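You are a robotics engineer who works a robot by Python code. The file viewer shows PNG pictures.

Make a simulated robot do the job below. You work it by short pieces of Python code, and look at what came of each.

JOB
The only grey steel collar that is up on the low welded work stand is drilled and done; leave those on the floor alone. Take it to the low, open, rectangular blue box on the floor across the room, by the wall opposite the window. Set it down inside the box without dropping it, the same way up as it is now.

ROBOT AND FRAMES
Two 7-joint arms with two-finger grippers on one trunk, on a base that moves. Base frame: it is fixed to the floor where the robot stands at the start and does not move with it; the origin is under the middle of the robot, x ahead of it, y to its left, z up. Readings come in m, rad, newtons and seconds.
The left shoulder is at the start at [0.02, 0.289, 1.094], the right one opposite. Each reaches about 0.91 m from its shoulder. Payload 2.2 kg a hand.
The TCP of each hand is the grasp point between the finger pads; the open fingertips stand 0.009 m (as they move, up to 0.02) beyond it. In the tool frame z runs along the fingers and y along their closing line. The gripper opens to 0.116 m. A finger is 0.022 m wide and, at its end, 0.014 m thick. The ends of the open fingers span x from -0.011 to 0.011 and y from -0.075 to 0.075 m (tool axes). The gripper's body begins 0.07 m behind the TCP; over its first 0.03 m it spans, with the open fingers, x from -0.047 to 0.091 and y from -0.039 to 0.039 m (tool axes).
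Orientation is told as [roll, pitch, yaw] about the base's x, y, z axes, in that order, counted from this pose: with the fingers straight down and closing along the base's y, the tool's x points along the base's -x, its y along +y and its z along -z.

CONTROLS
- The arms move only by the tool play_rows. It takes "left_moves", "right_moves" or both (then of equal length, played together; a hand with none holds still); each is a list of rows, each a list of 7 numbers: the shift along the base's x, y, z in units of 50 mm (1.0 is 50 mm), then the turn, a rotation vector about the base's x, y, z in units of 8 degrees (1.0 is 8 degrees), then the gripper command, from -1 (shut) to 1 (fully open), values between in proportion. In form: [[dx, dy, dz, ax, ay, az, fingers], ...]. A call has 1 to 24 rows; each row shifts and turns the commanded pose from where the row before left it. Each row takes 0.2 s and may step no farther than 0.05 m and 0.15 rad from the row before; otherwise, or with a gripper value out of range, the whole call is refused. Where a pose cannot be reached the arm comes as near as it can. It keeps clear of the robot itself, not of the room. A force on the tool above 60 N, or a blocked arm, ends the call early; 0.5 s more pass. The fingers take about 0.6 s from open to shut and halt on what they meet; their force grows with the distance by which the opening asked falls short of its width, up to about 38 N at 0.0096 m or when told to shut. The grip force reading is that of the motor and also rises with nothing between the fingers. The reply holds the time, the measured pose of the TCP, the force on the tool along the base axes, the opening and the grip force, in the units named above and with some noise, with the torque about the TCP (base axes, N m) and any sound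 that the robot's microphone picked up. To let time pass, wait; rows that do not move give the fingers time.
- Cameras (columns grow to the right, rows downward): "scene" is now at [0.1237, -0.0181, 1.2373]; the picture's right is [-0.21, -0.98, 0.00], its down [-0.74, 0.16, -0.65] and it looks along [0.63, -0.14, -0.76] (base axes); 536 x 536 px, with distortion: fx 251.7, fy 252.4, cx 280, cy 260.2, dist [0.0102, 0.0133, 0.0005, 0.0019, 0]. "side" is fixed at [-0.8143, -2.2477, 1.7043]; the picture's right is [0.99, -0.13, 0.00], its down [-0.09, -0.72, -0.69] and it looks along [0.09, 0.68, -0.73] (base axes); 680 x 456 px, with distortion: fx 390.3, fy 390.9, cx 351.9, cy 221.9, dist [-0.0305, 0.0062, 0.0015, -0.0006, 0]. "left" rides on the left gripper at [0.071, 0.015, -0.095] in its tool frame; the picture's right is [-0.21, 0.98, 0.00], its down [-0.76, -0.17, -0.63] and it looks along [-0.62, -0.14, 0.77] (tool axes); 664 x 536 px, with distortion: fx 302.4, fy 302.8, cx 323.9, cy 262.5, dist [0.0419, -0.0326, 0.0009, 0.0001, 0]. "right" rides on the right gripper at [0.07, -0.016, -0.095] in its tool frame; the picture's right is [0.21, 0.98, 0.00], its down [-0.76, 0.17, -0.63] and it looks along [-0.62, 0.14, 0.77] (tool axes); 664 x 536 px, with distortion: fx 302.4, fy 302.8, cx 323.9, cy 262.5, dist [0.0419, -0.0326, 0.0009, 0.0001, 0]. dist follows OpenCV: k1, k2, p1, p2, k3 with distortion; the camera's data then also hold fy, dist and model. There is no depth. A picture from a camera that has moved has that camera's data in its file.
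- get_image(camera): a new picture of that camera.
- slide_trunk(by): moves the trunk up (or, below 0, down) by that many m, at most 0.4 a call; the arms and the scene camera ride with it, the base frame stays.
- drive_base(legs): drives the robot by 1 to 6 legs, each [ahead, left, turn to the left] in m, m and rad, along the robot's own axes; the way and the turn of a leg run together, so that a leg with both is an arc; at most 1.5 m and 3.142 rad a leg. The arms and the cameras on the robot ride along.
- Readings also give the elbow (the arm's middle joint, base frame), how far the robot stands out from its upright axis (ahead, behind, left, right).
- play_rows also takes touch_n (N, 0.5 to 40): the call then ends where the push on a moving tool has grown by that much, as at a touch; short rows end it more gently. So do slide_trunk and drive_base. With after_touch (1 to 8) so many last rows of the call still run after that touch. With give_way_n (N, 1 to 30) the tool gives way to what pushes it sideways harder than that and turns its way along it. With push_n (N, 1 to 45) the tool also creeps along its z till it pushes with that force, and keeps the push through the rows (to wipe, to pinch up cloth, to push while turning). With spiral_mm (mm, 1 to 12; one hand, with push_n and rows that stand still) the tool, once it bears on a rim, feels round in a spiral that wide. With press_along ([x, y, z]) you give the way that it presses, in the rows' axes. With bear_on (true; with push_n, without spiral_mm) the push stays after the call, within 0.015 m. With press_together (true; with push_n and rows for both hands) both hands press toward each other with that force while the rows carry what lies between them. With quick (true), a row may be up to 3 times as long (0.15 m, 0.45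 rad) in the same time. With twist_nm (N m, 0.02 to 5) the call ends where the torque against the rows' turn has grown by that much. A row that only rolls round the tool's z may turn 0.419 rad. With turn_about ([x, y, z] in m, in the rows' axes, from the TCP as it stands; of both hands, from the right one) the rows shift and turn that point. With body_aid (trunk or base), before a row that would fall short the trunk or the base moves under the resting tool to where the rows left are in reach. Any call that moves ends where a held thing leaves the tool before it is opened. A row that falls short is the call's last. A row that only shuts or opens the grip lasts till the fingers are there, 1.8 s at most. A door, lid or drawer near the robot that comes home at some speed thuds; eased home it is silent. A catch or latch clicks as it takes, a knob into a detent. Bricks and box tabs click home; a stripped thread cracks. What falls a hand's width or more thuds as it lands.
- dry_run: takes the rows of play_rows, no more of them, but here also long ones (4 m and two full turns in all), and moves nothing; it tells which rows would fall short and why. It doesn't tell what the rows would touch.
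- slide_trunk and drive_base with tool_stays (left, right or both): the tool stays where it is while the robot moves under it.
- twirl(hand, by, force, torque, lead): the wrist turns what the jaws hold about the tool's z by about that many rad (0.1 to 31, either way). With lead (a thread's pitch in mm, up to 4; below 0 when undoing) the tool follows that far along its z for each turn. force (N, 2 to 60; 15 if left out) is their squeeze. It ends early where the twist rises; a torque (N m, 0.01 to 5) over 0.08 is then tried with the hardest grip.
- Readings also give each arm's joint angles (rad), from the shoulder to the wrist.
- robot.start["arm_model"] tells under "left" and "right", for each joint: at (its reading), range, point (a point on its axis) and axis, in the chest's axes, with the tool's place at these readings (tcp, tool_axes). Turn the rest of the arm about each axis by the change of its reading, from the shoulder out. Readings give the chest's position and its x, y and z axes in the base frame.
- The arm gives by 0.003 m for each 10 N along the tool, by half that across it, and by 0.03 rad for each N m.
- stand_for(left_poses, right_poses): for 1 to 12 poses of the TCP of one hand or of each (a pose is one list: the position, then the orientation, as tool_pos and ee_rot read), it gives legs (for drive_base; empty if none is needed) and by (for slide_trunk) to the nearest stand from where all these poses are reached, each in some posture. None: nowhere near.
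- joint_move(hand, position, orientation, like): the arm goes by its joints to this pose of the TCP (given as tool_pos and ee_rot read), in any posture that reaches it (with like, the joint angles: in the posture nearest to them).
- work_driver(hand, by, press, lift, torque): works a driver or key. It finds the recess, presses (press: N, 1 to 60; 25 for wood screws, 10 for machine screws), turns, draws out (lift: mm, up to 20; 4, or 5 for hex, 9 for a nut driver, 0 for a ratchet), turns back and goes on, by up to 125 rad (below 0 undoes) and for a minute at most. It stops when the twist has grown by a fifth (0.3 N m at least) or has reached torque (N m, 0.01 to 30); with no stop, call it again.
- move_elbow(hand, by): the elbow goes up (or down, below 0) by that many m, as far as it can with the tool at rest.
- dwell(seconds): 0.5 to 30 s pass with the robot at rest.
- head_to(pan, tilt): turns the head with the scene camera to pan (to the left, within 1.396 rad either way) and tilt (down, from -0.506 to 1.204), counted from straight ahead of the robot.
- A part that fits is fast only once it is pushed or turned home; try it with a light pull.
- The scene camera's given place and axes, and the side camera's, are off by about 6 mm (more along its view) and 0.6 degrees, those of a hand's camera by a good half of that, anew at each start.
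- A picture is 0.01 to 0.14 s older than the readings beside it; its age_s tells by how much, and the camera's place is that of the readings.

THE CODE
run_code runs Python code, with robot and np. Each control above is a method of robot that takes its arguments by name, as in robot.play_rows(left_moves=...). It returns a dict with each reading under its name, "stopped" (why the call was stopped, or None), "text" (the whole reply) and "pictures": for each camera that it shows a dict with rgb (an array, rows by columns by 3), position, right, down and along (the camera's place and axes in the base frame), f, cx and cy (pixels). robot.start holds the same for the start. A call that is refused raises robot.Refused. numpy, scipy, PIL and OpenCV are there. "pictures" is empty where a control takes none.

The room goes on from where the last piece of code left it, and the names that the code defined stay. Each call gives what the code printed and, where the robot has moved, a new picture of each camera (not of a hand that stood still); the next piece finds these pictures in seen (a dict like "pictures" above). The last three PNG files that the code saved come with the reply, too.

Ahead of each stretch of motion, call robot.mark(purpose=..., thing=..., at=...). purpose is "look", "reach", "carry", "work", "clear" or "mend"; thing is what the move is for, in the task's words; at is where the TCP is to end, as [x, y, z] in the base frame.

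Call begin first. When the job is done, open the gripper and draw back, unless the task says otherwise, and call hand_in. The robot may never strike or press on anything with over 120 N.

Request:
begin()

```text
The code runs in /workdir/runs/start0.
clock: 0.0
left_tool_pos: [0.5327, 0.0947, 0.6601]
left_ee_rot: [-0.001, 0.002, -0.002]
left_wrist_force: [-0.4, -0.4, -1.3]
left_wrist_torque: [0.05, 0.0, 0.01]
left_width: 0.1143
left_grasp_force: 0.2
left_joint angles: [1.796, -0.169, 0.335, 1.339, -0.588, -0.539, 0.761]
left_elbow: [0.3776, 0.2169, 1.1457]
right_tool_pos: [0.3854, -0.2733, 0.7423]
right_ee_rot: [0.001, 0.0, -0.001]
right_wrist_force: [0.4, -0.2, -0.1]
right_wrist_torque: [-0.01, -0.01, 0.02]
right_width: 0.1143
right_grasp_force: 0.1
right_joint angles: [2.213, -0.044, 0.019, 2.15, 0.206, -0.059, -0.159]
right_elbow: [0.3303, -0.2745, 1.2862]
trunk travel left (down, up): [-0.237, 0.253]
robot x, y, heading: [-0.0015, 0.0016, -0.001]
stands out: [0.592, 0.274, 0.354, 0.349]
chest position: [0.0051, -0.0018, 1.0935]
chest axes: [[1.0, 0.0, -0.0046], [0.0, 1.0, 0.0009], [0.0046, -0.0009, 1.0]]
head pan, tilt: [-0.209, 0.86]
at 0 s; pictures: scene, right, left, side
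```

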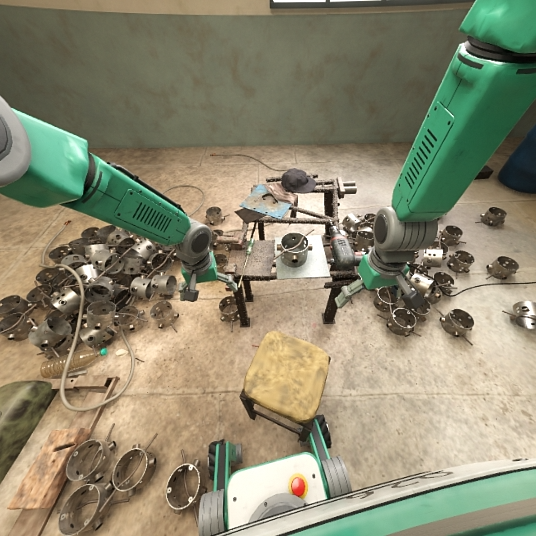

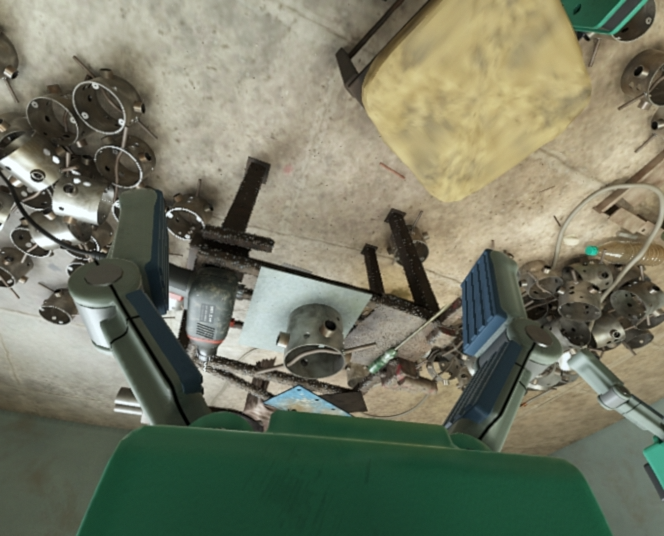

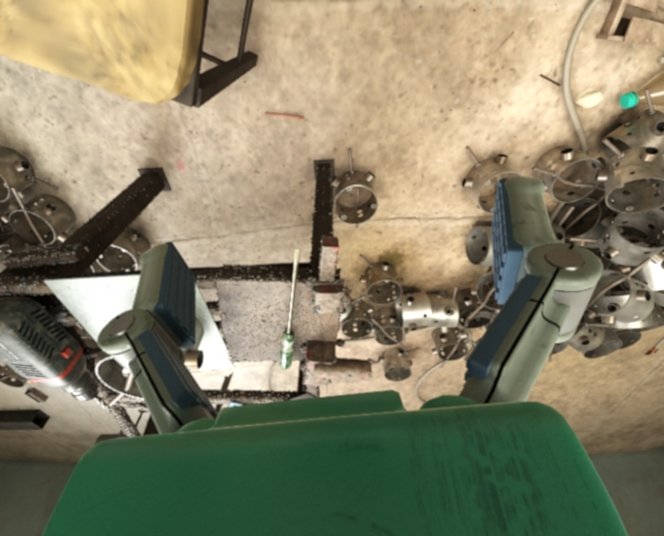

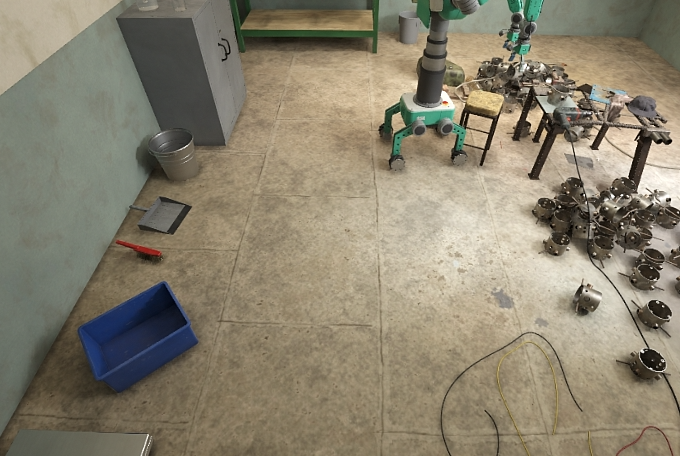

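```python
import cv2, json
from PIL import Image
print(robot.start.keys())
P=robot.start['pictures']
for k,v in P.items():
    print(k,{a:(b if a!='rgb' else b.shape) for a,b in v.items()})
print(robot.start['arm_model'])
def crop(p,x0,y0,x1,y1,s,name,grid=10):
    im=p['rgb'] if isinstance(p,dict) else p
    c=cv2.resize(np.ascontiguousarray(im[y0:y1,x0:x1]),None,fx=s,fy=s,interpolation=cv2.INTER_CUBIC)
    if grid:
        for x in range((x0//grid+1)*grid,x1,grid):
            X=int((x-x0+0.5)*s); cv2.line(c,(X,0),(X,8),(255,255,0),1); 
            if x%(2*grid)==0: cv2.putText(c,str(x),(X-12,22),0,0.4,(255,255,0),1)
        for y in range((y0//grid+1)*grid,y1,grid):
            Y=int((y-y0+0.5)*s); cv2.line(c,(0,Y),(8,Y),(255,255,0),1); 
            if y%(2*grid)==0: cv2.putText(c,str(y),(10,Y+4),0,0.4,(255,255,0),1)
    Image.fromarray(c).save(name)
crop(P['scene'],240,200,360,300,8,'a.png')
crop(P['right'],230,260,400,420,6,'b.png')
crop(P['side'],500,60,680,190,6,'c.png')
```

```text
dict_keys(['stopped', 'text', 'clock', 'left_tool_pos', 'left_ee_rot', 'left_wrist_force', 'left_wrist_torque', 'left_width', 'left_grasp_force', 'left_joint angles', 'left_elbow', 'right_tool_pos', 'right_ee_rot', 'right_wrist_force', 'right_wrist_torque', 'right_width', 'right_grasp_force', 'right_joint angles', 'right_elbow', 'trunk travel left (down, up)', 'robot x, y, heading', 'stands out', 'chest position', 'chest axes', 'head pan, tilt', 'pictures', 'arm_model'])
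scene {'position': array([ 0.1237, -0.0181,  1.2373]), 'right': array([-2.081e-01, -9.781e-01,  1.000e-04]), 'down': array([-0.7443,  0.1583, -0.6488]), 'along': array([ 0.6346, -0.1351, -0.7609]), 'f': 251.7, 'cx': 280.0, 'cy': 260.2, 'fy': 252.4, 'dist': array([0.0102, 0.0133, 0.0005, 0.0019, 0.    ]), 'model': 'radial', 'age_s': 0.036, 'rgb': (536, 536, 3)}
right {'position': array([ 0.3147, -0.2899,  0.8355]), 'right': array([-0.213 ,  0.9771,  0.0028]), 'down': array([0.7568, 0.1631, 0.633 ]), 'along': array([ 0.618 ,  0.1369, -0.7742]), 'f': 302.4, 'cx': 323.9, 'cy': 262.5, 'fy': 302.8, 'dist': array([ 0.0419, -0.0326,  0.0009,  0.0001,  0.    ]), 'model': 'radial', 'age_s': 0.037, 'rgb': (536, 664, 3)}
left {'position': array([0.4613, 0.1101, 0.7548]), 'right': array([0.2145, 0.9767, 0.0022]), 'down': array([ 0.7575, -0.1678,  0.6309]), 'along': array([ 0.6166, -0.1336, -0.7759]), 'f': 302.4, 'cx': 323.9, 'cy': 262.5, 'fy': 302.8, 'dist': array([ 0.0419, -0.0326,  0.0009,  0.0001,  0.    ]), 'model': 'radial', 'age_s': 0.052, 'rgb': (536, 664, 3)}
side {'position': array([-0.8143, -2.2477,  1.7043]), 'right': array([ 0.9915, -0.1298,  0.    ]), 'down': array([-0.0944, -0.7212, -0.6863]), 'along': array([ 0.0891,  0.6805, -0.7273]), 'f': 390.3, 'cx': 351.9, 'cy': 221.9, 'fy': 390.9, 'dist': array([-0.0305,  0.0062,  0.0015, -0.0006,  0.    ]), 'model': 'radial', 'age_s': 0.098, 'rgb': (456, 680, 3)}
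{'left': {'at': [1.79664, -0.16947, 0.33441, 1.33797, -0.58887, -0.53896, 0.76027], 'range': [[-1.15192, 2.96706], [-0.40143, 2.56563], [-2.56563, 2.56563], [0.03491, 2.51327], [-2.86234, 2.86234], [-2.00713, 2.00713], [-3.00197, 3.00197]], 'point': [[0.0149, 0.2166, 0.0009], [0.0149, 0.2896, 0.0008], [0.1197, 0.2712, 0.0255], [0.3693, 0.2181, 0.0537], [0.4381, 0.1772, -0.0246], [0.5246, 0.0962, -0.2199], [0.5251, 0.0962, -0.2749]], 'axis': [[0.0, -1.0, 0.0009], [-0.2285, 0.0009, 0.9735], [-0.9596, 0.1684, -0.2254], [0.23, 0.9308, -0.284], [-0.379, 0.3545, 0.8548], [-0.6891, -0.7246, -0.005], [-0.0083, 0.0009, 1.0]], 'slides': [False, False, False, False, False, False, False], 'tcp': [0.5264, 0.096, -0.4275], 'tool_axes': [[-1.0, 0.0, -0.0083], [0.0001, 1.0, -0.0009], [0.0083, -0.0009, -1.0]]}, 'right': {'at': [2.2122, -0.04416, 0.01955, 2.1499, 0.20612, -0.05864, -0.15848], 'range': [[-1.15192, 2.96706], [-0.40143, 2.56563], [-2.56563, 2.56563], [0.03491, 2.51327], [-2.86234, 2.86234], [-2.00713, 2.00713], [-3.00197, 3.00197]], 'point': [[0.0149, -0.2147, 0.0013], [0.0149, -0.2876, 0.0014], [0.102, -0.2827, 0.067], [0.3241, -0.2708, 0.1953], [0.3624, -0.2702, 0.0901], [0.3777, -0.2722, -0.1379], [0.3781, -0.2722, -0.1929]], 'axis': [[0.0, -1.0, 0.0009], [0.6021, -0.0007, -0.7984], [0.7977, 0.0446, 0.6014], [-0.047, 0.9988, -0.0119], [0.0667, -0.0087, -0.9977], [-0.1581, -0.9874, -0.0019], [0.0089, 0.0005, -1.0]], 'slides': [False, False, False, False, False, False, False], 'tcp': [0.3795, -0.2721, -0.3455], 'tool_axes': [[-1.0, 0.0002, -0.0089], [0.0002, 1.0, 0.0005], [0.0089, 0.0005, -1.0]]}}
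at 0 s; pictures: a.png, b.png, c.png
```

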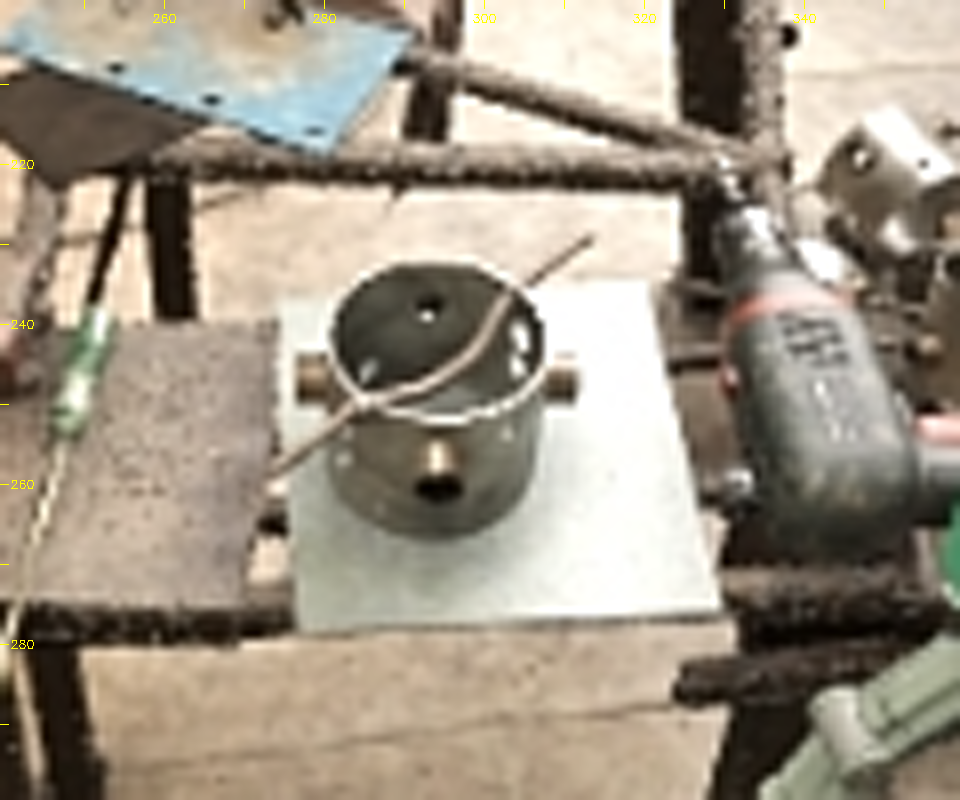

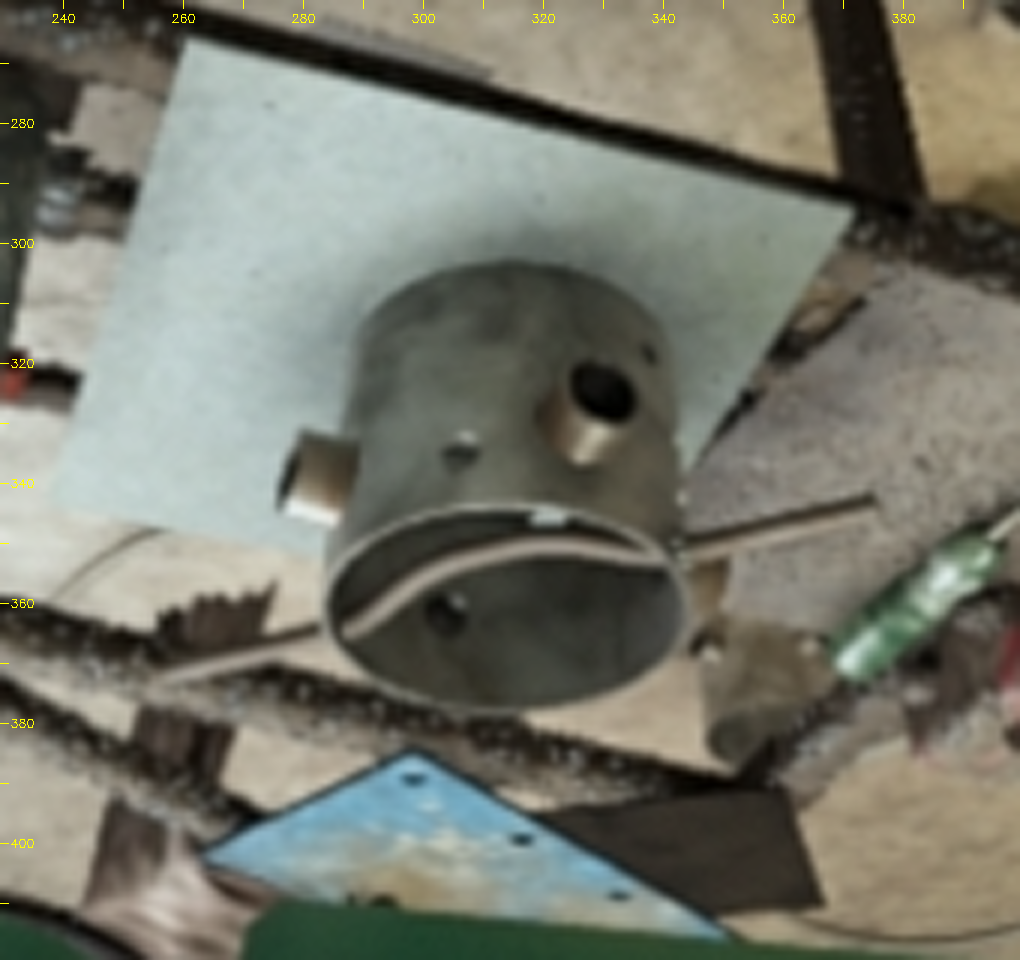

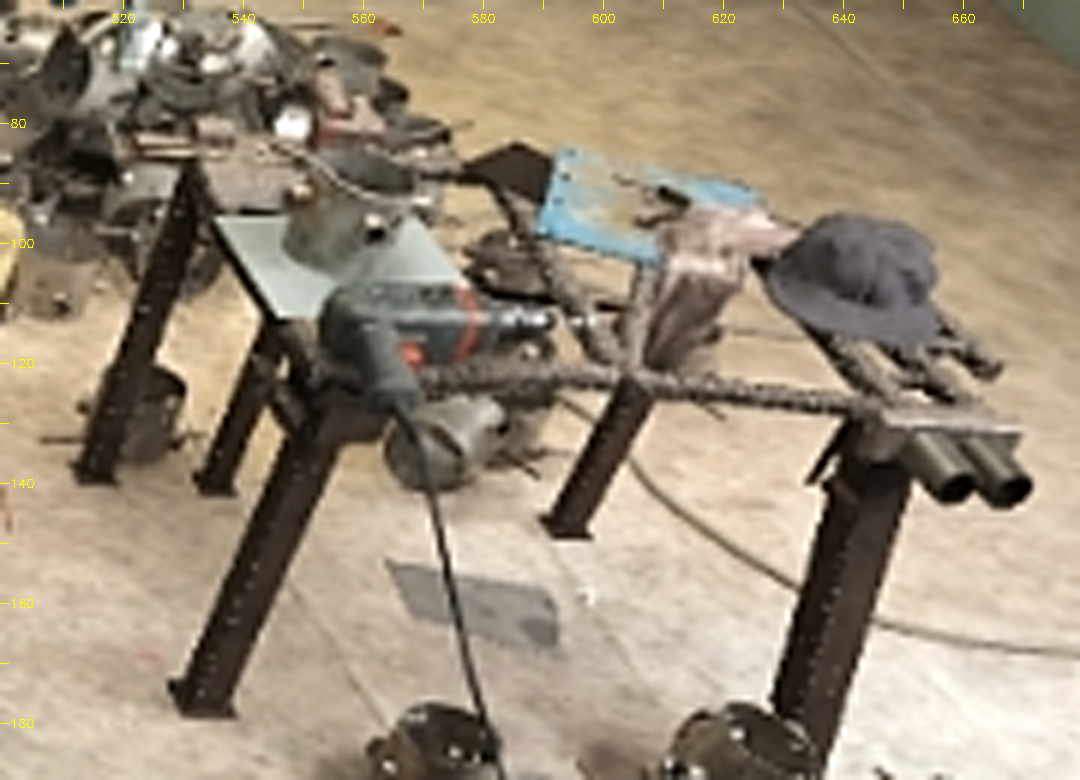

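```python
def K(p): return np.array([[p['f'],0,p['cx']],[0,p['fy'],p['cy']],[0,0,1.]])
def Rm(p):
    M=np.array([p['right'],p['down'],p['along']],float)
    u,s,vt=np.linalg.svd(M); return u@vt
def ray(p,u,v):
    n=cv2.undistortPoints(np.array([[[u,v]]],float),K(p),np.array(p['dist'],float))[0,0]
    d=Rm(p).T@np.array([n[0],n[1],1]); return np.array(p['position'],float),d/np.linalg.norm(d)
def onz(p,u,v,z=0):
    o,d=ray(p,u,v); return o+d*(z-o[2])/d[2]
def proj(p,X):
    X=np.atleast_2d(np.array(X,float)); Xc=(Rm(p)@(X-np.array(p['position'])).T).T
    uv,_=cv2.projectPoints(Xc.reshape(-1,1,3),np.zeros(3),np.zeros(3),K(p),np.array(p['dist'],float)); return uv.reshape(-1,2)
def tri(*obs):
    A=np.zeros((3,3));b=np.zeros(3);rs=[]
    for p,u,v in obs:
        o,d=ray(p,u,v);M=np.eye(3)-np.outer(d,d);A+=M;b+=M@o;rs.append((o,M))
    X=np.linalg.solve(A,b); return X,[round(float(np.linalg.norm(M@(X-o))),4) for o,M in rs]
np.set_printoptions(precision=4,suppress=True)
S,Rr,L,D=P['scene'],P['right'],P['left'],P['side']
def a(x,y): return (S,240+x/8-.5,200+y/8-.5)
def b(x,y): return (Rr,230+x/6-.5,260+y/6-.5)
def c(x,y): return (D,500+x/6-.5,60+y/6-.5)
print('plate near right',tri(a(722,610),b(188,38),c(272,318)))
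print('plate near left',tri(a(299,629),b(856,210),c(213,217)))
print('plate far right',tri(a(646,281),b(50,500)))
print('rod end R',tri(a(593,238),b(150,682)))
print('rod end L',tri(a(272,473),b(874,502)))
print('stub front',tri(a(438,485),b(603,393)))
print('stub right',tri(a(578,381),b(290,472),c(376,234)))
print('rim centre',tri(a(437,341),b(506,608),c(367,172)))
print('rim centre',tri(a(437,341),b(506,608)))
crop(P['left'],30,260,250,440,5,'a.png')
crop(P['side'],60,260,220,410,6,'b.png')
crop(P['side'],360,0,560,190,5,'c.png')
```

```text
plate near right (array([ 0.6381, -0.3209,  0.4608]), [0.0141, 0.0029, 0.017])
plate near left (array([ 0.6681, -0.1229,  0.4601]), [0.015, 0.0022, 0.0148])
plate far right (array([ 0.8787, -0.357 ,  0.4526]), [0.0085, 0.0085])
rod end R (array([ 0.8379, -0.3075,  0.536 ]), [0.0042, 0.0042])
rod end L (array([ 0.7156, -0.1179,  0.5329]), [0.0067, 0.0067])
stub front (array([ 0.7104, -0.1959,  0.5119]), [0.0064, 0.0064])
stub right (array([ 0.745 , -0.2755,  0.5204]), [0.0124, 0.0013, 0.0111])
rim centre (array([ 0.7574, -0.2086,  0.5499]), [0.0123, 0.004, 0.0091])
rim centre (array([ 0.7777, -0.2103,  0.5385]), [0.0064, 0.0064])
at 0 s; pictures: a.png, b.png, c.png
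```

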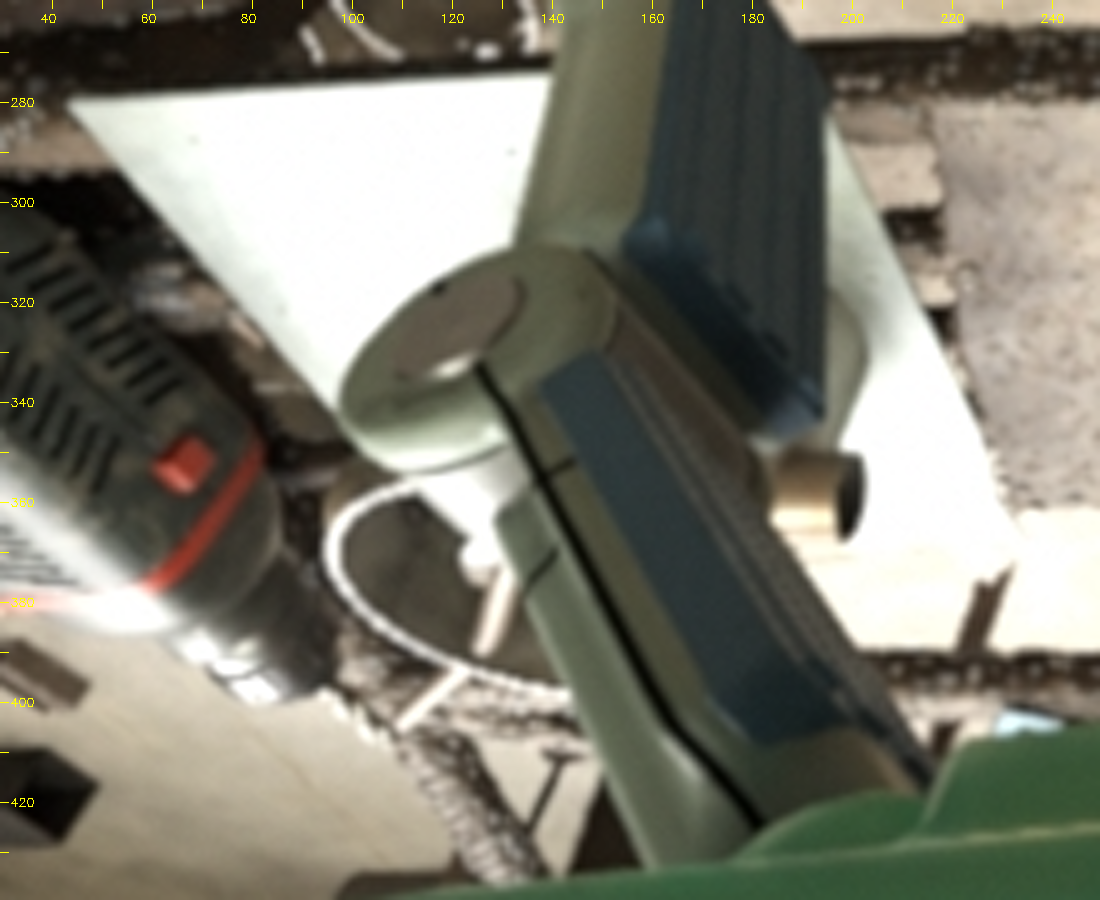

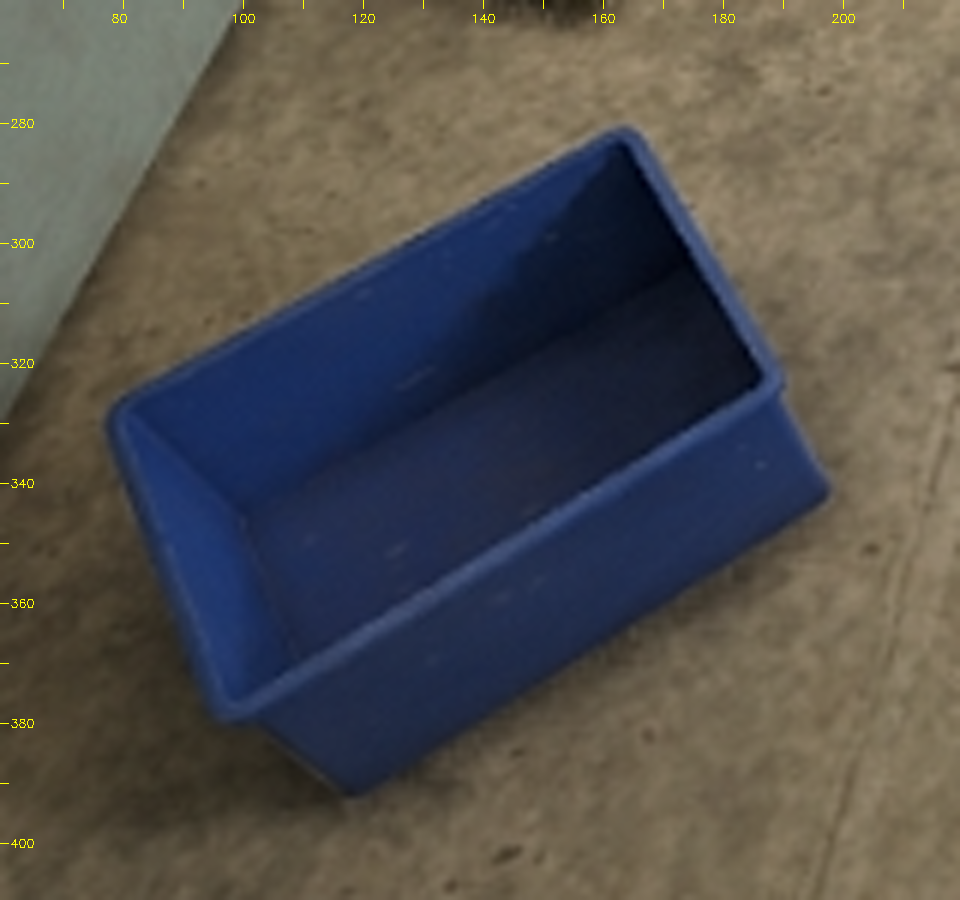

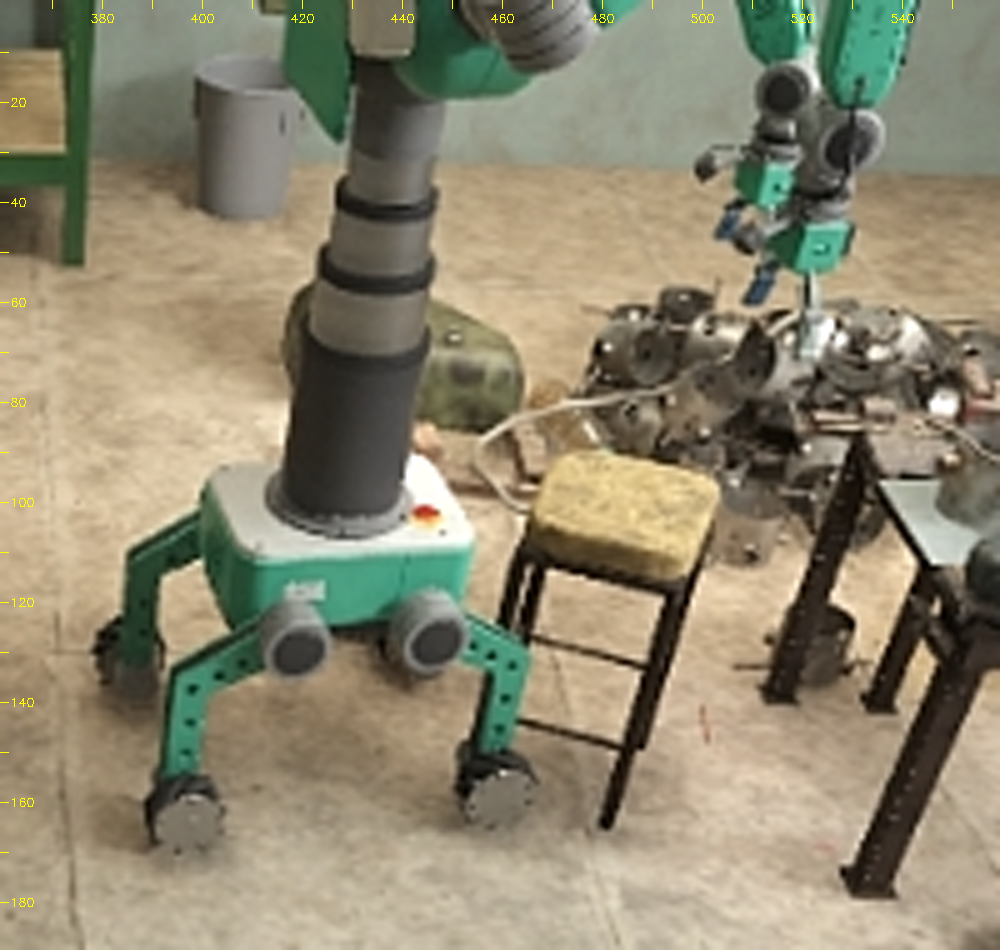

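```python
from scipy.optimize import least_squares
from scipy.spatial.transform import Rotation as Rot
def l(x,y): return (L,30+x/5-.5,260+y/5-.5)
def bx(x,y): return (D,60+x/6-.5,260+y/6-.5)
def cc(x,y): return (D,360+x/5-.5,y/5-.5)
print('plate NR',tri(b(188,38),l(68,101)), tri(b(188,38),l(68,101),a(722,610)))
print('rod end R',tri(b(150,682),l(400,724)), tri(a(593,238),b(150,682),l(400,724)))
print('plate FL',tri(a(279,298),l(1020,563)))
print('box floor corners',onz(*bx(352,798)),onz(*bx(833,492)),'inner',onz(*bx(242,515),0.005))
for h in (0.14,0.16,0.18,0.2,0.22):
    pts=[onz(*bx(*q),h) for q in [(102,412),(628,118),(790,385),(222,727)]]
    print(h,[p[:2] for p in pts],[round(np.linalg.norm(pts[i]-pts[(i+1)%4]),3) for i in range(4)])
print('wheels',[onz(*cc(*q)) for q in [(183,850),(497,825),(130,700)]])
print('stool feet',[onz(*cc(*q)) for q in [(605,828),(640,750)]])
print('stand feet',[onz(*cc(*q)) for q in [(870,890),(780,700),(878,710)]])
crop(S,180,300,380,536,4,'a.png')
crop(S,200,160,400,340,5,'b.png')
crop(Rr,150,130,480,430,3,'c.png')
```

```text
plate NR (array([ 0.654 , -0.3226,  0.446 ]), [0.0007, 0.0007]) (array([ 0.6574, -0.3263,  0.4465]), [0.0041, 0.0041, 0.0076])
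rod end R (array([ 0.8404, -0.3047,  0.5299]), [0.0009, 0.0009]) (array([ 0.8442, -0.3086,  0.5296]), [0.0054, 0.0039, 0.0027])
plate FL (array([ 0.926 , -0.1627,  0.4444]), [0.0005, 0.0005])
box floor corners [-1.7307 -1.5183  0.    ] [-1.4177 -1.321   0.    ] inner [-1.8725 -1.2864  0.005 ]
0.14 [array([-1.9178, -1.2655]), array([-1.5785, -1.0441]), array([-1.4114, -1.3063]), array([-1.7558, -1.5192])] [np.float64(0.405), np.float64(0.311), np.float64(0.405), np.float64(0.301)]
0.16 [array([-1.9037, -1.278 ]), array([-1.5687, -1.0595]), array([-1.4038, -1.3184]), array([-1.7438, -1.5285])] [np.float64(0.4), np.float64(0.307), np.float64(0.4), np.float64(0.297)]
0.18 [array([-1.8896, -1.2906]), array([-1.559 , -1.0749]), array([-1.3961, -1.3304]), array([-1.7317, -1.5378])] [np.float64(0.395), np.float64(0.303), np.float64(0.395), np.float64(0.293)]
0.2 [array([-1.8755, -1.3031]), array([-1.5492, -1.0903]), array([-1.3885, -1.3424]), array([-1.7197, -1.5471])] [np.float64(0.39), np.float64(0.299), np.float64(0.389), np.float64(0.289)]
0.22 [array([-1.8614, -1.3157]), array([-1.5394, -1.1057]), array([-1.3809, -1.3545]), array([-1.7076, -1.5564])] [np.float64(0.384), np.float64(0.295), np.float64(0.384), np.float64(0.286)]
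wheels [array([-0.2394, -0.2014,  0.    ]), array([ 0.209 , -0.2029, -0.    ]), array([-0.2446,  0.1575,  0.    ])]
stool feet [array([ 0.3579, -0.2282,  0.    ]), array([ 0.4745, -0.0591,  0.    ])]
stand feet [array([ 0.6705, -0.4018,  0.    ]), array([0.7341, 0.0365, 0.    ]), array([ 0.8721, -0.006 ,  0.    ])]
at 0 s; pictures: a.png, b.png, c.png
```

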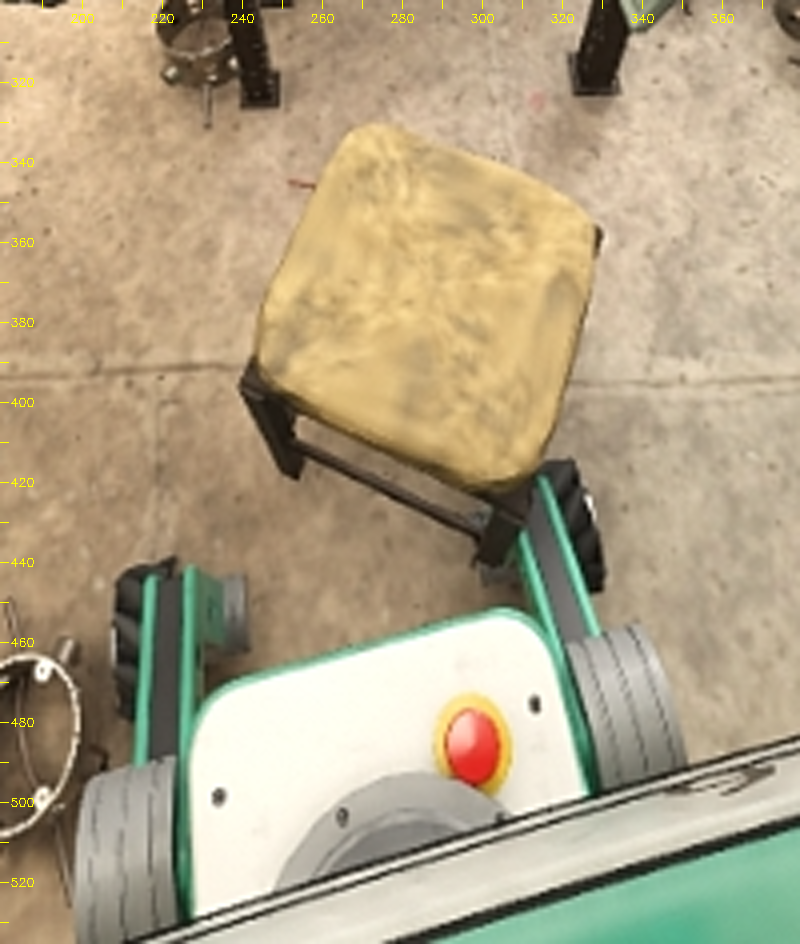

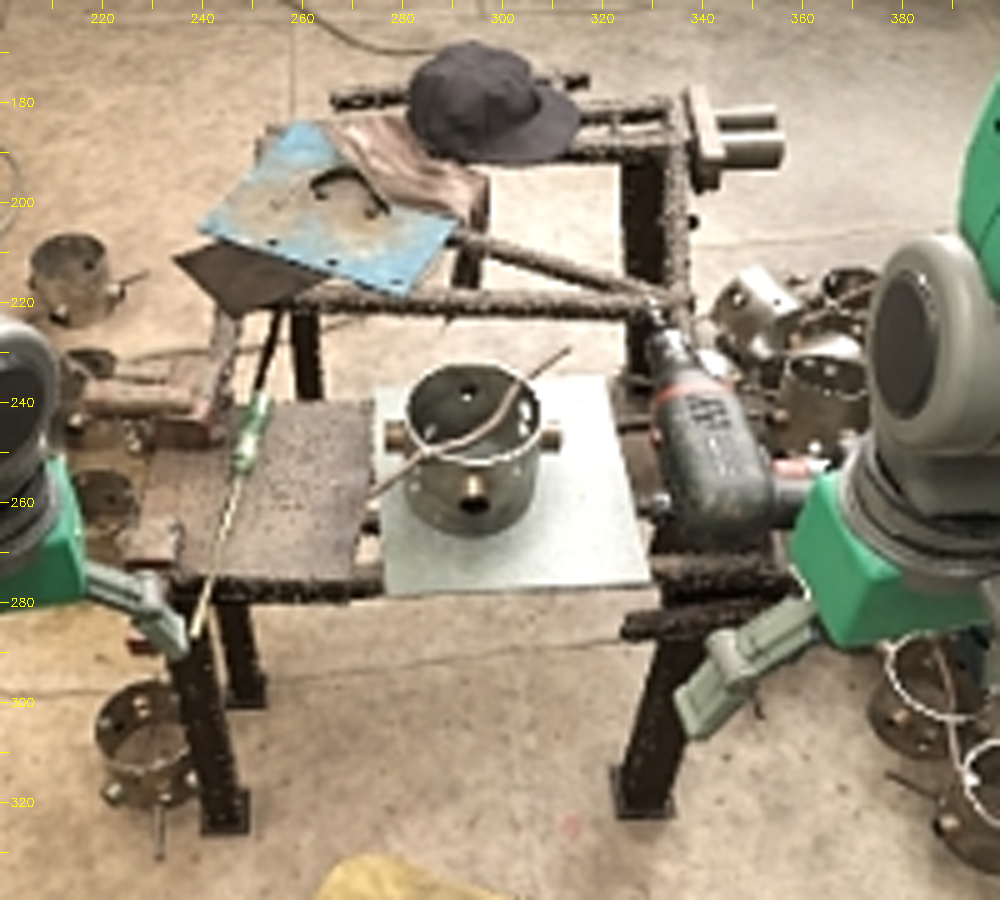

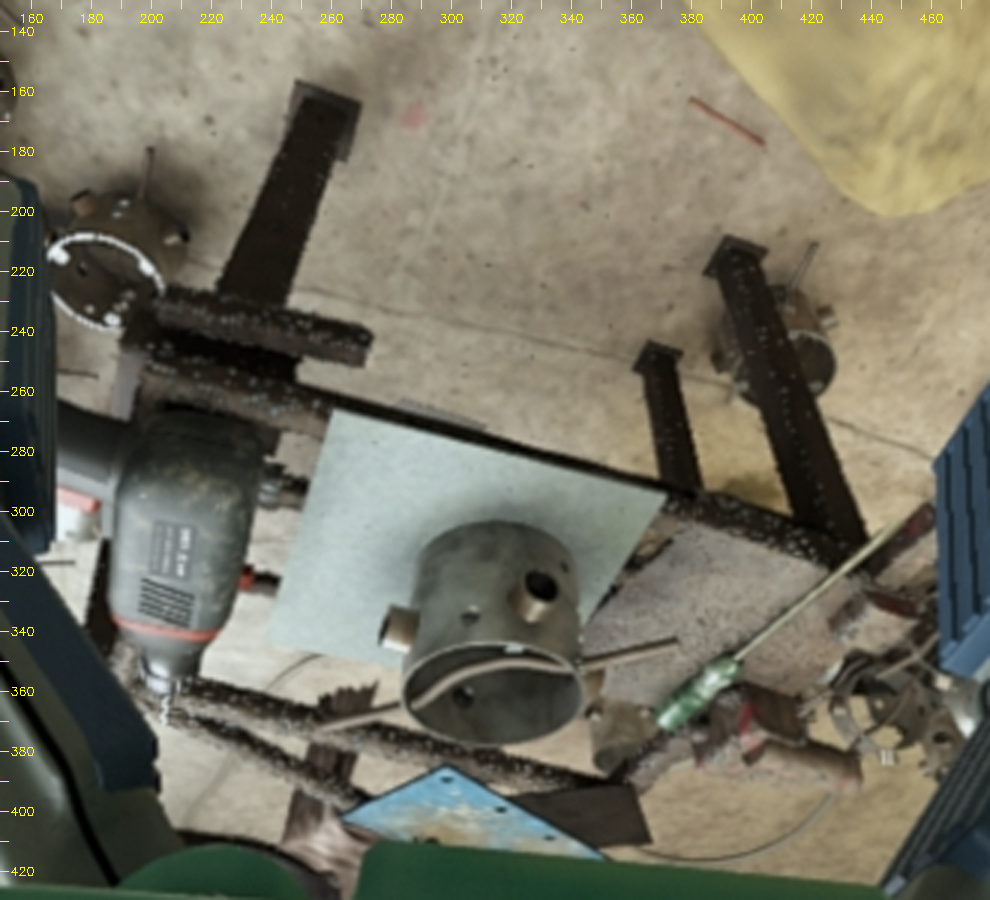

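```python
crop(Rr,270,295,360,385,11,'a.png')
crop(S,270,225,320,275,18,'b.png',grid=5)
crop(L,85,340,215,415,8,'c.png')
```

```text
at 0 s; pictures: a.png, b.png, c.png
```

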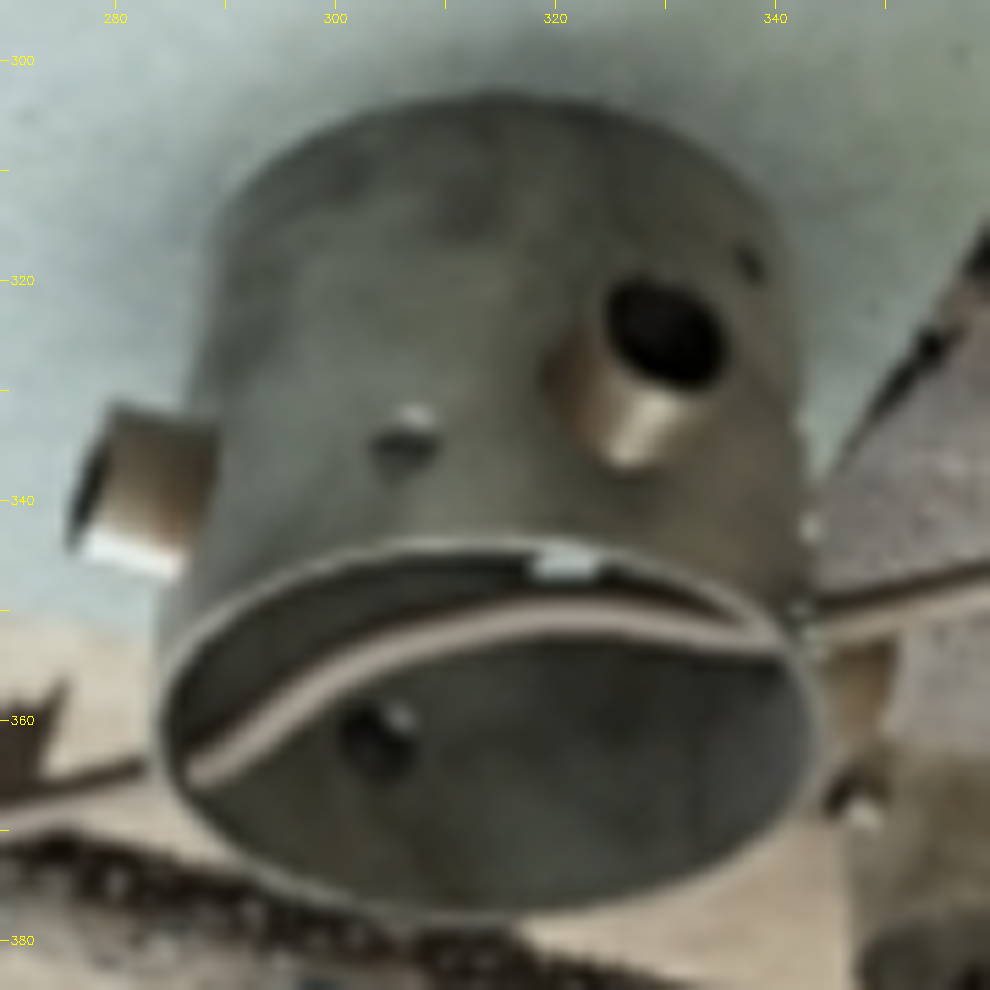

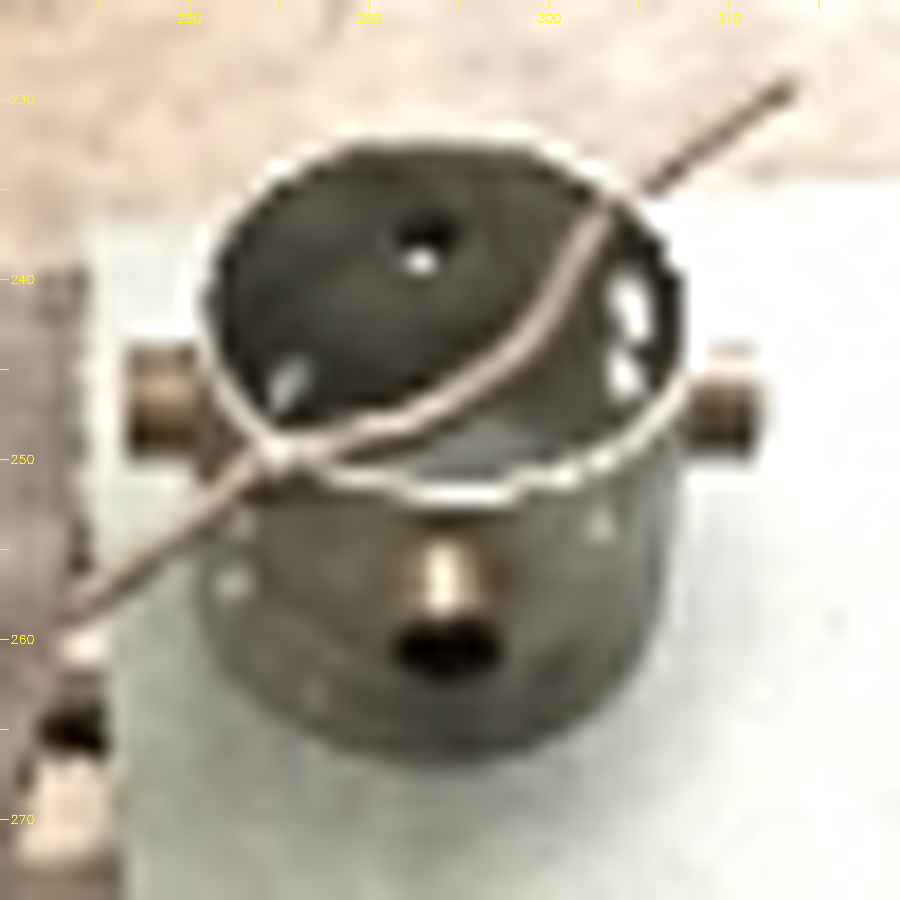

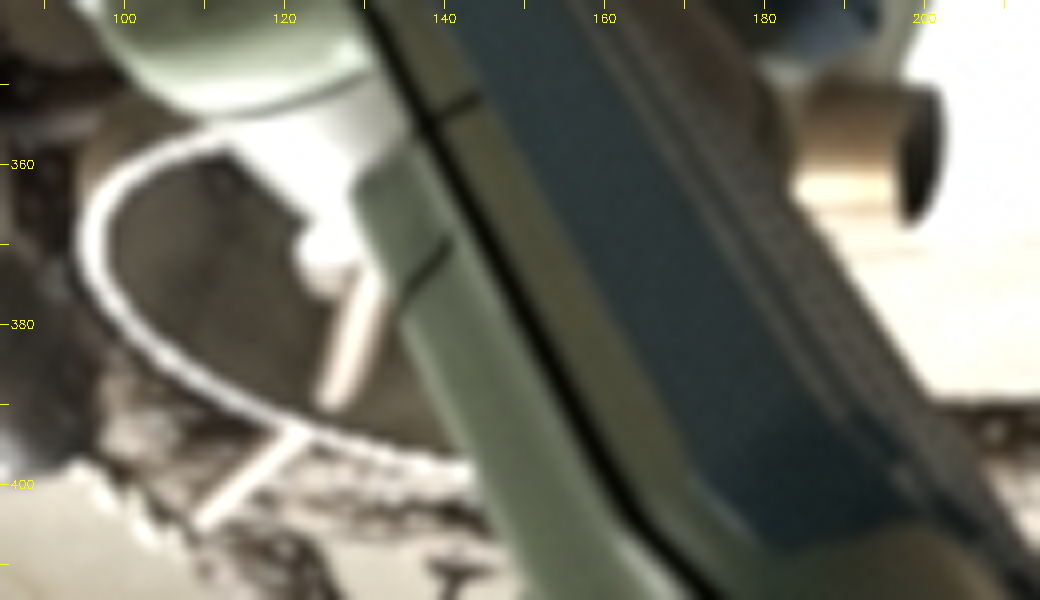

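```python
def px(x0,y0,s,pts): return [(x0+x/s-.5,y0+y/s-.5) for x,y in pts]
rimR=px(270,295,11,[(157,720),(175,665),(225,615),(300,572),(400,546),(480,541),(600,553),(700,582),(770,632),(812,700),(815,760),(770,835),(690,882),(580,912),(470,918),(350,902),(260,868),(185,805)])
botR=px(270,295,11,[(230,195),(290,145),(380,107),(500,92),(620,107),(700,145),(760,200)])
rimS=px(270,225,18,[(195,305),(215,375),(330,475),(450,494),(560,477),(640,435),(685,370),(692,300),(560,160),(440,133),(300,162),(230,220)])
botS=px(270,225,18,[(240,695),(330,752),(440,770),(540,748),(620,695)])
rimL=px(85,340,8,[(93,245),(102,200),(140,165),(200,140),(115,305),(170,362),(240,407),(350,450),(440,470)])
def sub(t): return t[1:]
pts={'NR':{'S':sub(a(722,610)),'R':sub(b(188,38)),'L':sub(l(68,101)),'D':sub(c(272,318))},
'NL':{'S':sub(a(299,629)),'R':sub(b(856,210)),'D':sub(c(213,217))},
'FR':{'S':sub(a(646,281)),'R':sub(b(50,500))},
'FL':{'S':sub(a(279,298)),'L':sub(l(1020,563))},
'rodR':{'S':sub(a(593,238)),'R':sub(b(150,682)),'L':px(85,340,8,[(200,524)])[0]},
'rodL':{'S':sub(a(272,473)),'R':sub(b(874,502))},
'stubF':{'S':px(270,225,18,[(447,650)])[0],'R':px(270,295,11,[(665,333)])[0]},
'stubR':{'S':px(270,225,18,[(760,405)])[0],'R':px(270,295,11,[(92,478)])[0],'D':sub(c(376,234))},
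'stubL':{'S':px(270,225,18,[(126,400)])[0],'L':px(85,340,8,[(922,157)])[0]},
'redL':{'S':(180+289/4-.5,300+181/4-.5),'R':(150+765/3-.5,130+144/3-.5),'L':(304,117)},
'redR':{'R':(150+692/3-.5,130+98/3-.5),'L':(265,113),'D':sub(cc(708,744))},
'spot':{'S':(180+538/4-.5,300+100/4-.5),'R':(150+413/3-.5,130+117/3-.5),'L':(181,165),'D':sub(cc(826,847))}}
cams={'S':S,'R':Rr,'L':L,'D':D}; sig={'S':(.006,.0105),'R':(.003,.005),'L':(.003,.005),'D':(.006,.0105)}
def adj(p,e):
    q=dict(p); M=Rot.from_rotvec(e[3:]).as_matrix()
    q['position']=p['position']+e[:3]
    for k in('right','down','along'): q[k]=M@p[k]
    return q
names=list(pts); X0=[tri(*[(cams[k],*v) for k,v in pts[n].items()])[0] for n in names]
def res(x):
    r=[];C={}
    for i,k in enumerate(cams):
        e=x[6*i:6*i+6];C[k]=adj(cams[k],e);r+=list(e[:3]/sig[k][0])+list(e[3:]/sig[k][1])
    cx,cy,zt,rad,zb=x[24:29]
    for j,n in enumerate(names):
        X=x[29+3*j:32+3*j]
        for k,v in pts[n].items(): r+=list((proj(C[k],X)[0]-v)/0.7)
        if n in('redL','redR','spot'): r.append((X[2]-.001)/.001)
        if n in('NR','NL','FR','FL'): r.append((X[2]-zb)/.001)
    for k,ps,z,rr in(('R',rimR,zt,rad),('S',rimS,zt,rad),('L',rimL,zt,rad),('R',botR,zb,rad+.0015),('S',botS,zb,rad+.0015)):
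        for u,v in ps:
            Q=onz(C[k],u,v,z); r.append((np.hypot(Q[0]-cx,Q[1]-cy)-rr)/(.002 if k=='S' else .001))
    return np.array(r)
s=least_squares(res,np.r_[np.zeros(24),.775,-.21,.54,.053,.446,np.ravel(X0)])
print(s.cost,s.x[:24].reshape(4,6),s.x[24:29]); cov=np.linalg.inv(s.jac.T@s.jac); print(np.sqrt(np.diag(cov))[24:29])
CC=s.x[24:29]; CA={k:adj(cams[k],s.x[6*i:6*i+6]) for i,k in enumerate(cams)}
for j,n in enumerate(names):
    X=s.x[29+3*j:32+3*j]; d=X[:2]-CC[:2]; print(n,X,round(np.hypot(*d),4),round(np.degrees(np.arctan2(d[1],d[0])),1))
for z in (0.53,0.52,0.51):
    print(z,[onz(CA['R'],*q,z)[:2] for q in px(270,295,11,[(200,765),(330,670),(450,622),(570,605),(740,632)])])
    print(z,[onz(CA['S'],*q,z)[:2] for q in px(270,225,18,[(605,220),(540,330),(480,385),(400,425),(310,448)])])
```

```text
17.87195311512648 [[ 0.0011  0.0009 -0.0043  0.0018  0.0084  0.0062]
 [-0.0013  0.0005  0.0002  0.0053 -0.0036 -0.0027]
 [ 0.0007 -0.0005  0.001  -0.0067  0.0076  0.0019]
 [ 0.0011 -0.0009  0.0008  0.0005 -0.002  -0.006 ]] [ 0.7724 -0.2061  0.54    0.0522  0.4524]
[0.0034 0.0028 0.002  0.0004 0.0022]
NR [ 0.6506 -0.3201  0.4518] 0.1668 -136.9
NL [ 0.6781 -0.1193  0.4523] 0.1282 137.4
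FR [ 0.8709 -0.3504  0.4524] 0.1747 -55.7
FL [ 0.9098 -0.1553  0.4528] 0.1464 20.3
rodR [ 0.8384 -0.3038  0.5324] 0.1178 -56.0
rodL [ 0.7121 -0.1139  0.5309] 0.1102 123.2
stubF [ 0.7059 -0.1921  0.5099] 0.068 168.1
stubR [ 0.7582 -0.2736  0.5109] 0.069 -102.0
stubL [ 0.7885 -0.1405  0.5088] 0.0676 76.2
redL [0.6256 0.0228 0.0011] 0.2719 122.7
redR [ 0.5981 -0.0616  0.0011] 0.2264 140.4
spot [ 0.6694 -0.3118  0.0008] 0.1476 -134.3
0.53 [array([ 0.8038, -0.2482]), array([ 0.7733, -0.2317]), array([ 0.7569, -0.2154]), array([ 0.7488, -0.198 ]), array([ 0.7504, -0.1704])]
0.53 [array([ 0.8015, -0.25  ]), array([ 0.772 , -0.2277]), array([ 0.759 , -0.2112]), array([ 0.7512, -0.1919]), array([ 0.7487, -0.1719])]
0.52 [array([ 0.8198, -0.2468]), array([ 0.7884, -0.2298]), array([ 0.7714, -0.213 ]), array([ 0.7631, -0.195 ]), array([ 0.7647, -0.1665])]
0.52 [array([ 0.8111, -0.2533]), array([ 0.7813, -0.2307]), array([ 0.768, -0.214]), array([ 0.7601, -0.1944]), array([ 0.7575, -0.1741])]
0.51 [array([ 0.8359, -0.2455]), array([ 0.8034, -0.2279]), array([ 0.7859, -0.2106]), array([ 0.7773, -0.192 ]), array([ 0.779 , -0.1626])]
0.51 [array([ 0.8207, -0.2566]), array([ 0.7905, -0.2337]), array([ 0.777 , -0.2167]), array([ 0.769 , -0.1969]), array([ 0.7664, -0.1763])]
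at 0 s; pictures: none, as the robot has not moved
```

```python
def topview(p,x0,x1,y0,y1,z=0,res=0.002,step=0.1):
    xs=np.arange(x0,x1,res); ys=np.arange(y1,y0,-res)
    X,Y=np.meshgrid(xs,ys); W=np.c_[X.ravel(),Y.ravel(),np.full(X.size,z)]
    Xc=(Rm(p)@(W-p['position']).T).T
    ok=(Xc[:,2]>0.02)&(np.hypot(Xc[:,0],Xc[:,1])<1.6*Xc[:,2])
    n=Xc[:,:2]/np.maximum(Xc[:,2:],1e-3); r2=(n**2).sum(1); k1,k2,p1,p2,k3=p['dist']
    f=1+k1*r2+k2*r2**2
    u=(n[:,0]*f+2*p1*n[:,0]*n[:,1]+p2*(r2+2*n[:,0]**2))*p['f']+p['cx']; v=(n[:,1]*f+p1*(r2+2*n[:,1]**2)+2*p2*n[:,0]*n[:,1])*p['fy']+p['cy']
    u[~ok]=-10
    im=cv2.remap(np.ascontiguousarray(p['rgb']),u.reshape(X.shape).astype('f4'),v.reshape(X.shape).astype('f4'),cv2.INTER_CUBIC)
    T=lambda x,y:(int(round((x-x0)/res)),int(round((y1-y)/res)))
    ov=im.copy()
    for x in np.arange(np.ceil(x0/step)*step,x1,step):
        cv2.line(ov,T(x,y0),T(x,y1),(255,255,0),1); cv2.putText(im,'%.2f'%x,(T(x,y1)[0]-14,12),0,0.38,(255,0,0),1)
    for y in np.arange(np.ceil(y0/step)*step,y1,step):
        cv2.line(ov,T(x0,y),T(x1,y),(255,255,0),1); cv2.putText(im,'%.2f'%y,(2,T(x0,y)[1]+4),0,0.38,(255,0,0),1)
    return cv2.addWeighted(im,.8,ov,.2,0),T
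im,T=topview(CA['S'],-0.4,1.4,-1.3,0.6); Image.fromarray(im).save('a.png')
im,T=topview(CA['D'],-0.4,1.4,-1.3,0.6); Image.fromarray(im).save('b.png')
im,T=topview(CA['D'],-2.4,1.2,-2.0,1.2,res=0.0035,step=0.2); Image.fromarray(im).save('c.png')
yaw=np.radians(-57)
print(robot.stand_for(right_poses=[[.772,-.206,.52,0,0,yaw],[.772,-.206,.66,0,0,yaw]]))
print(robot.stand_for(left_poses=[[.772,-.206,.52,0,0,yaw],[.772,-.206,.66,0,0,yaw]]))
```

```text
{'stopped': None, 'text': 'legs: [[0.3, 0.225, 0.0], [0.0, 0.0, 0.262]]\nby: 0.0', 'legs': [[0.3, 0.225, 0.0], [0.0, 0.0, 0.262]], 'by': 0.0, 'pictures': {}}
{'stopped': None, 'text': 'legs: [[0.225, -0.45, 0.0], [0.0, 0.0, -0.262]]\nby: -0.1', 'legs': [[0.225, -0.45, 0.0], [0.0, 0.0, -0.262]], 'by': -0.1, 'pictures': {}}
at 0 s; pictures: scene, side, a.png, b.png, c.png
```

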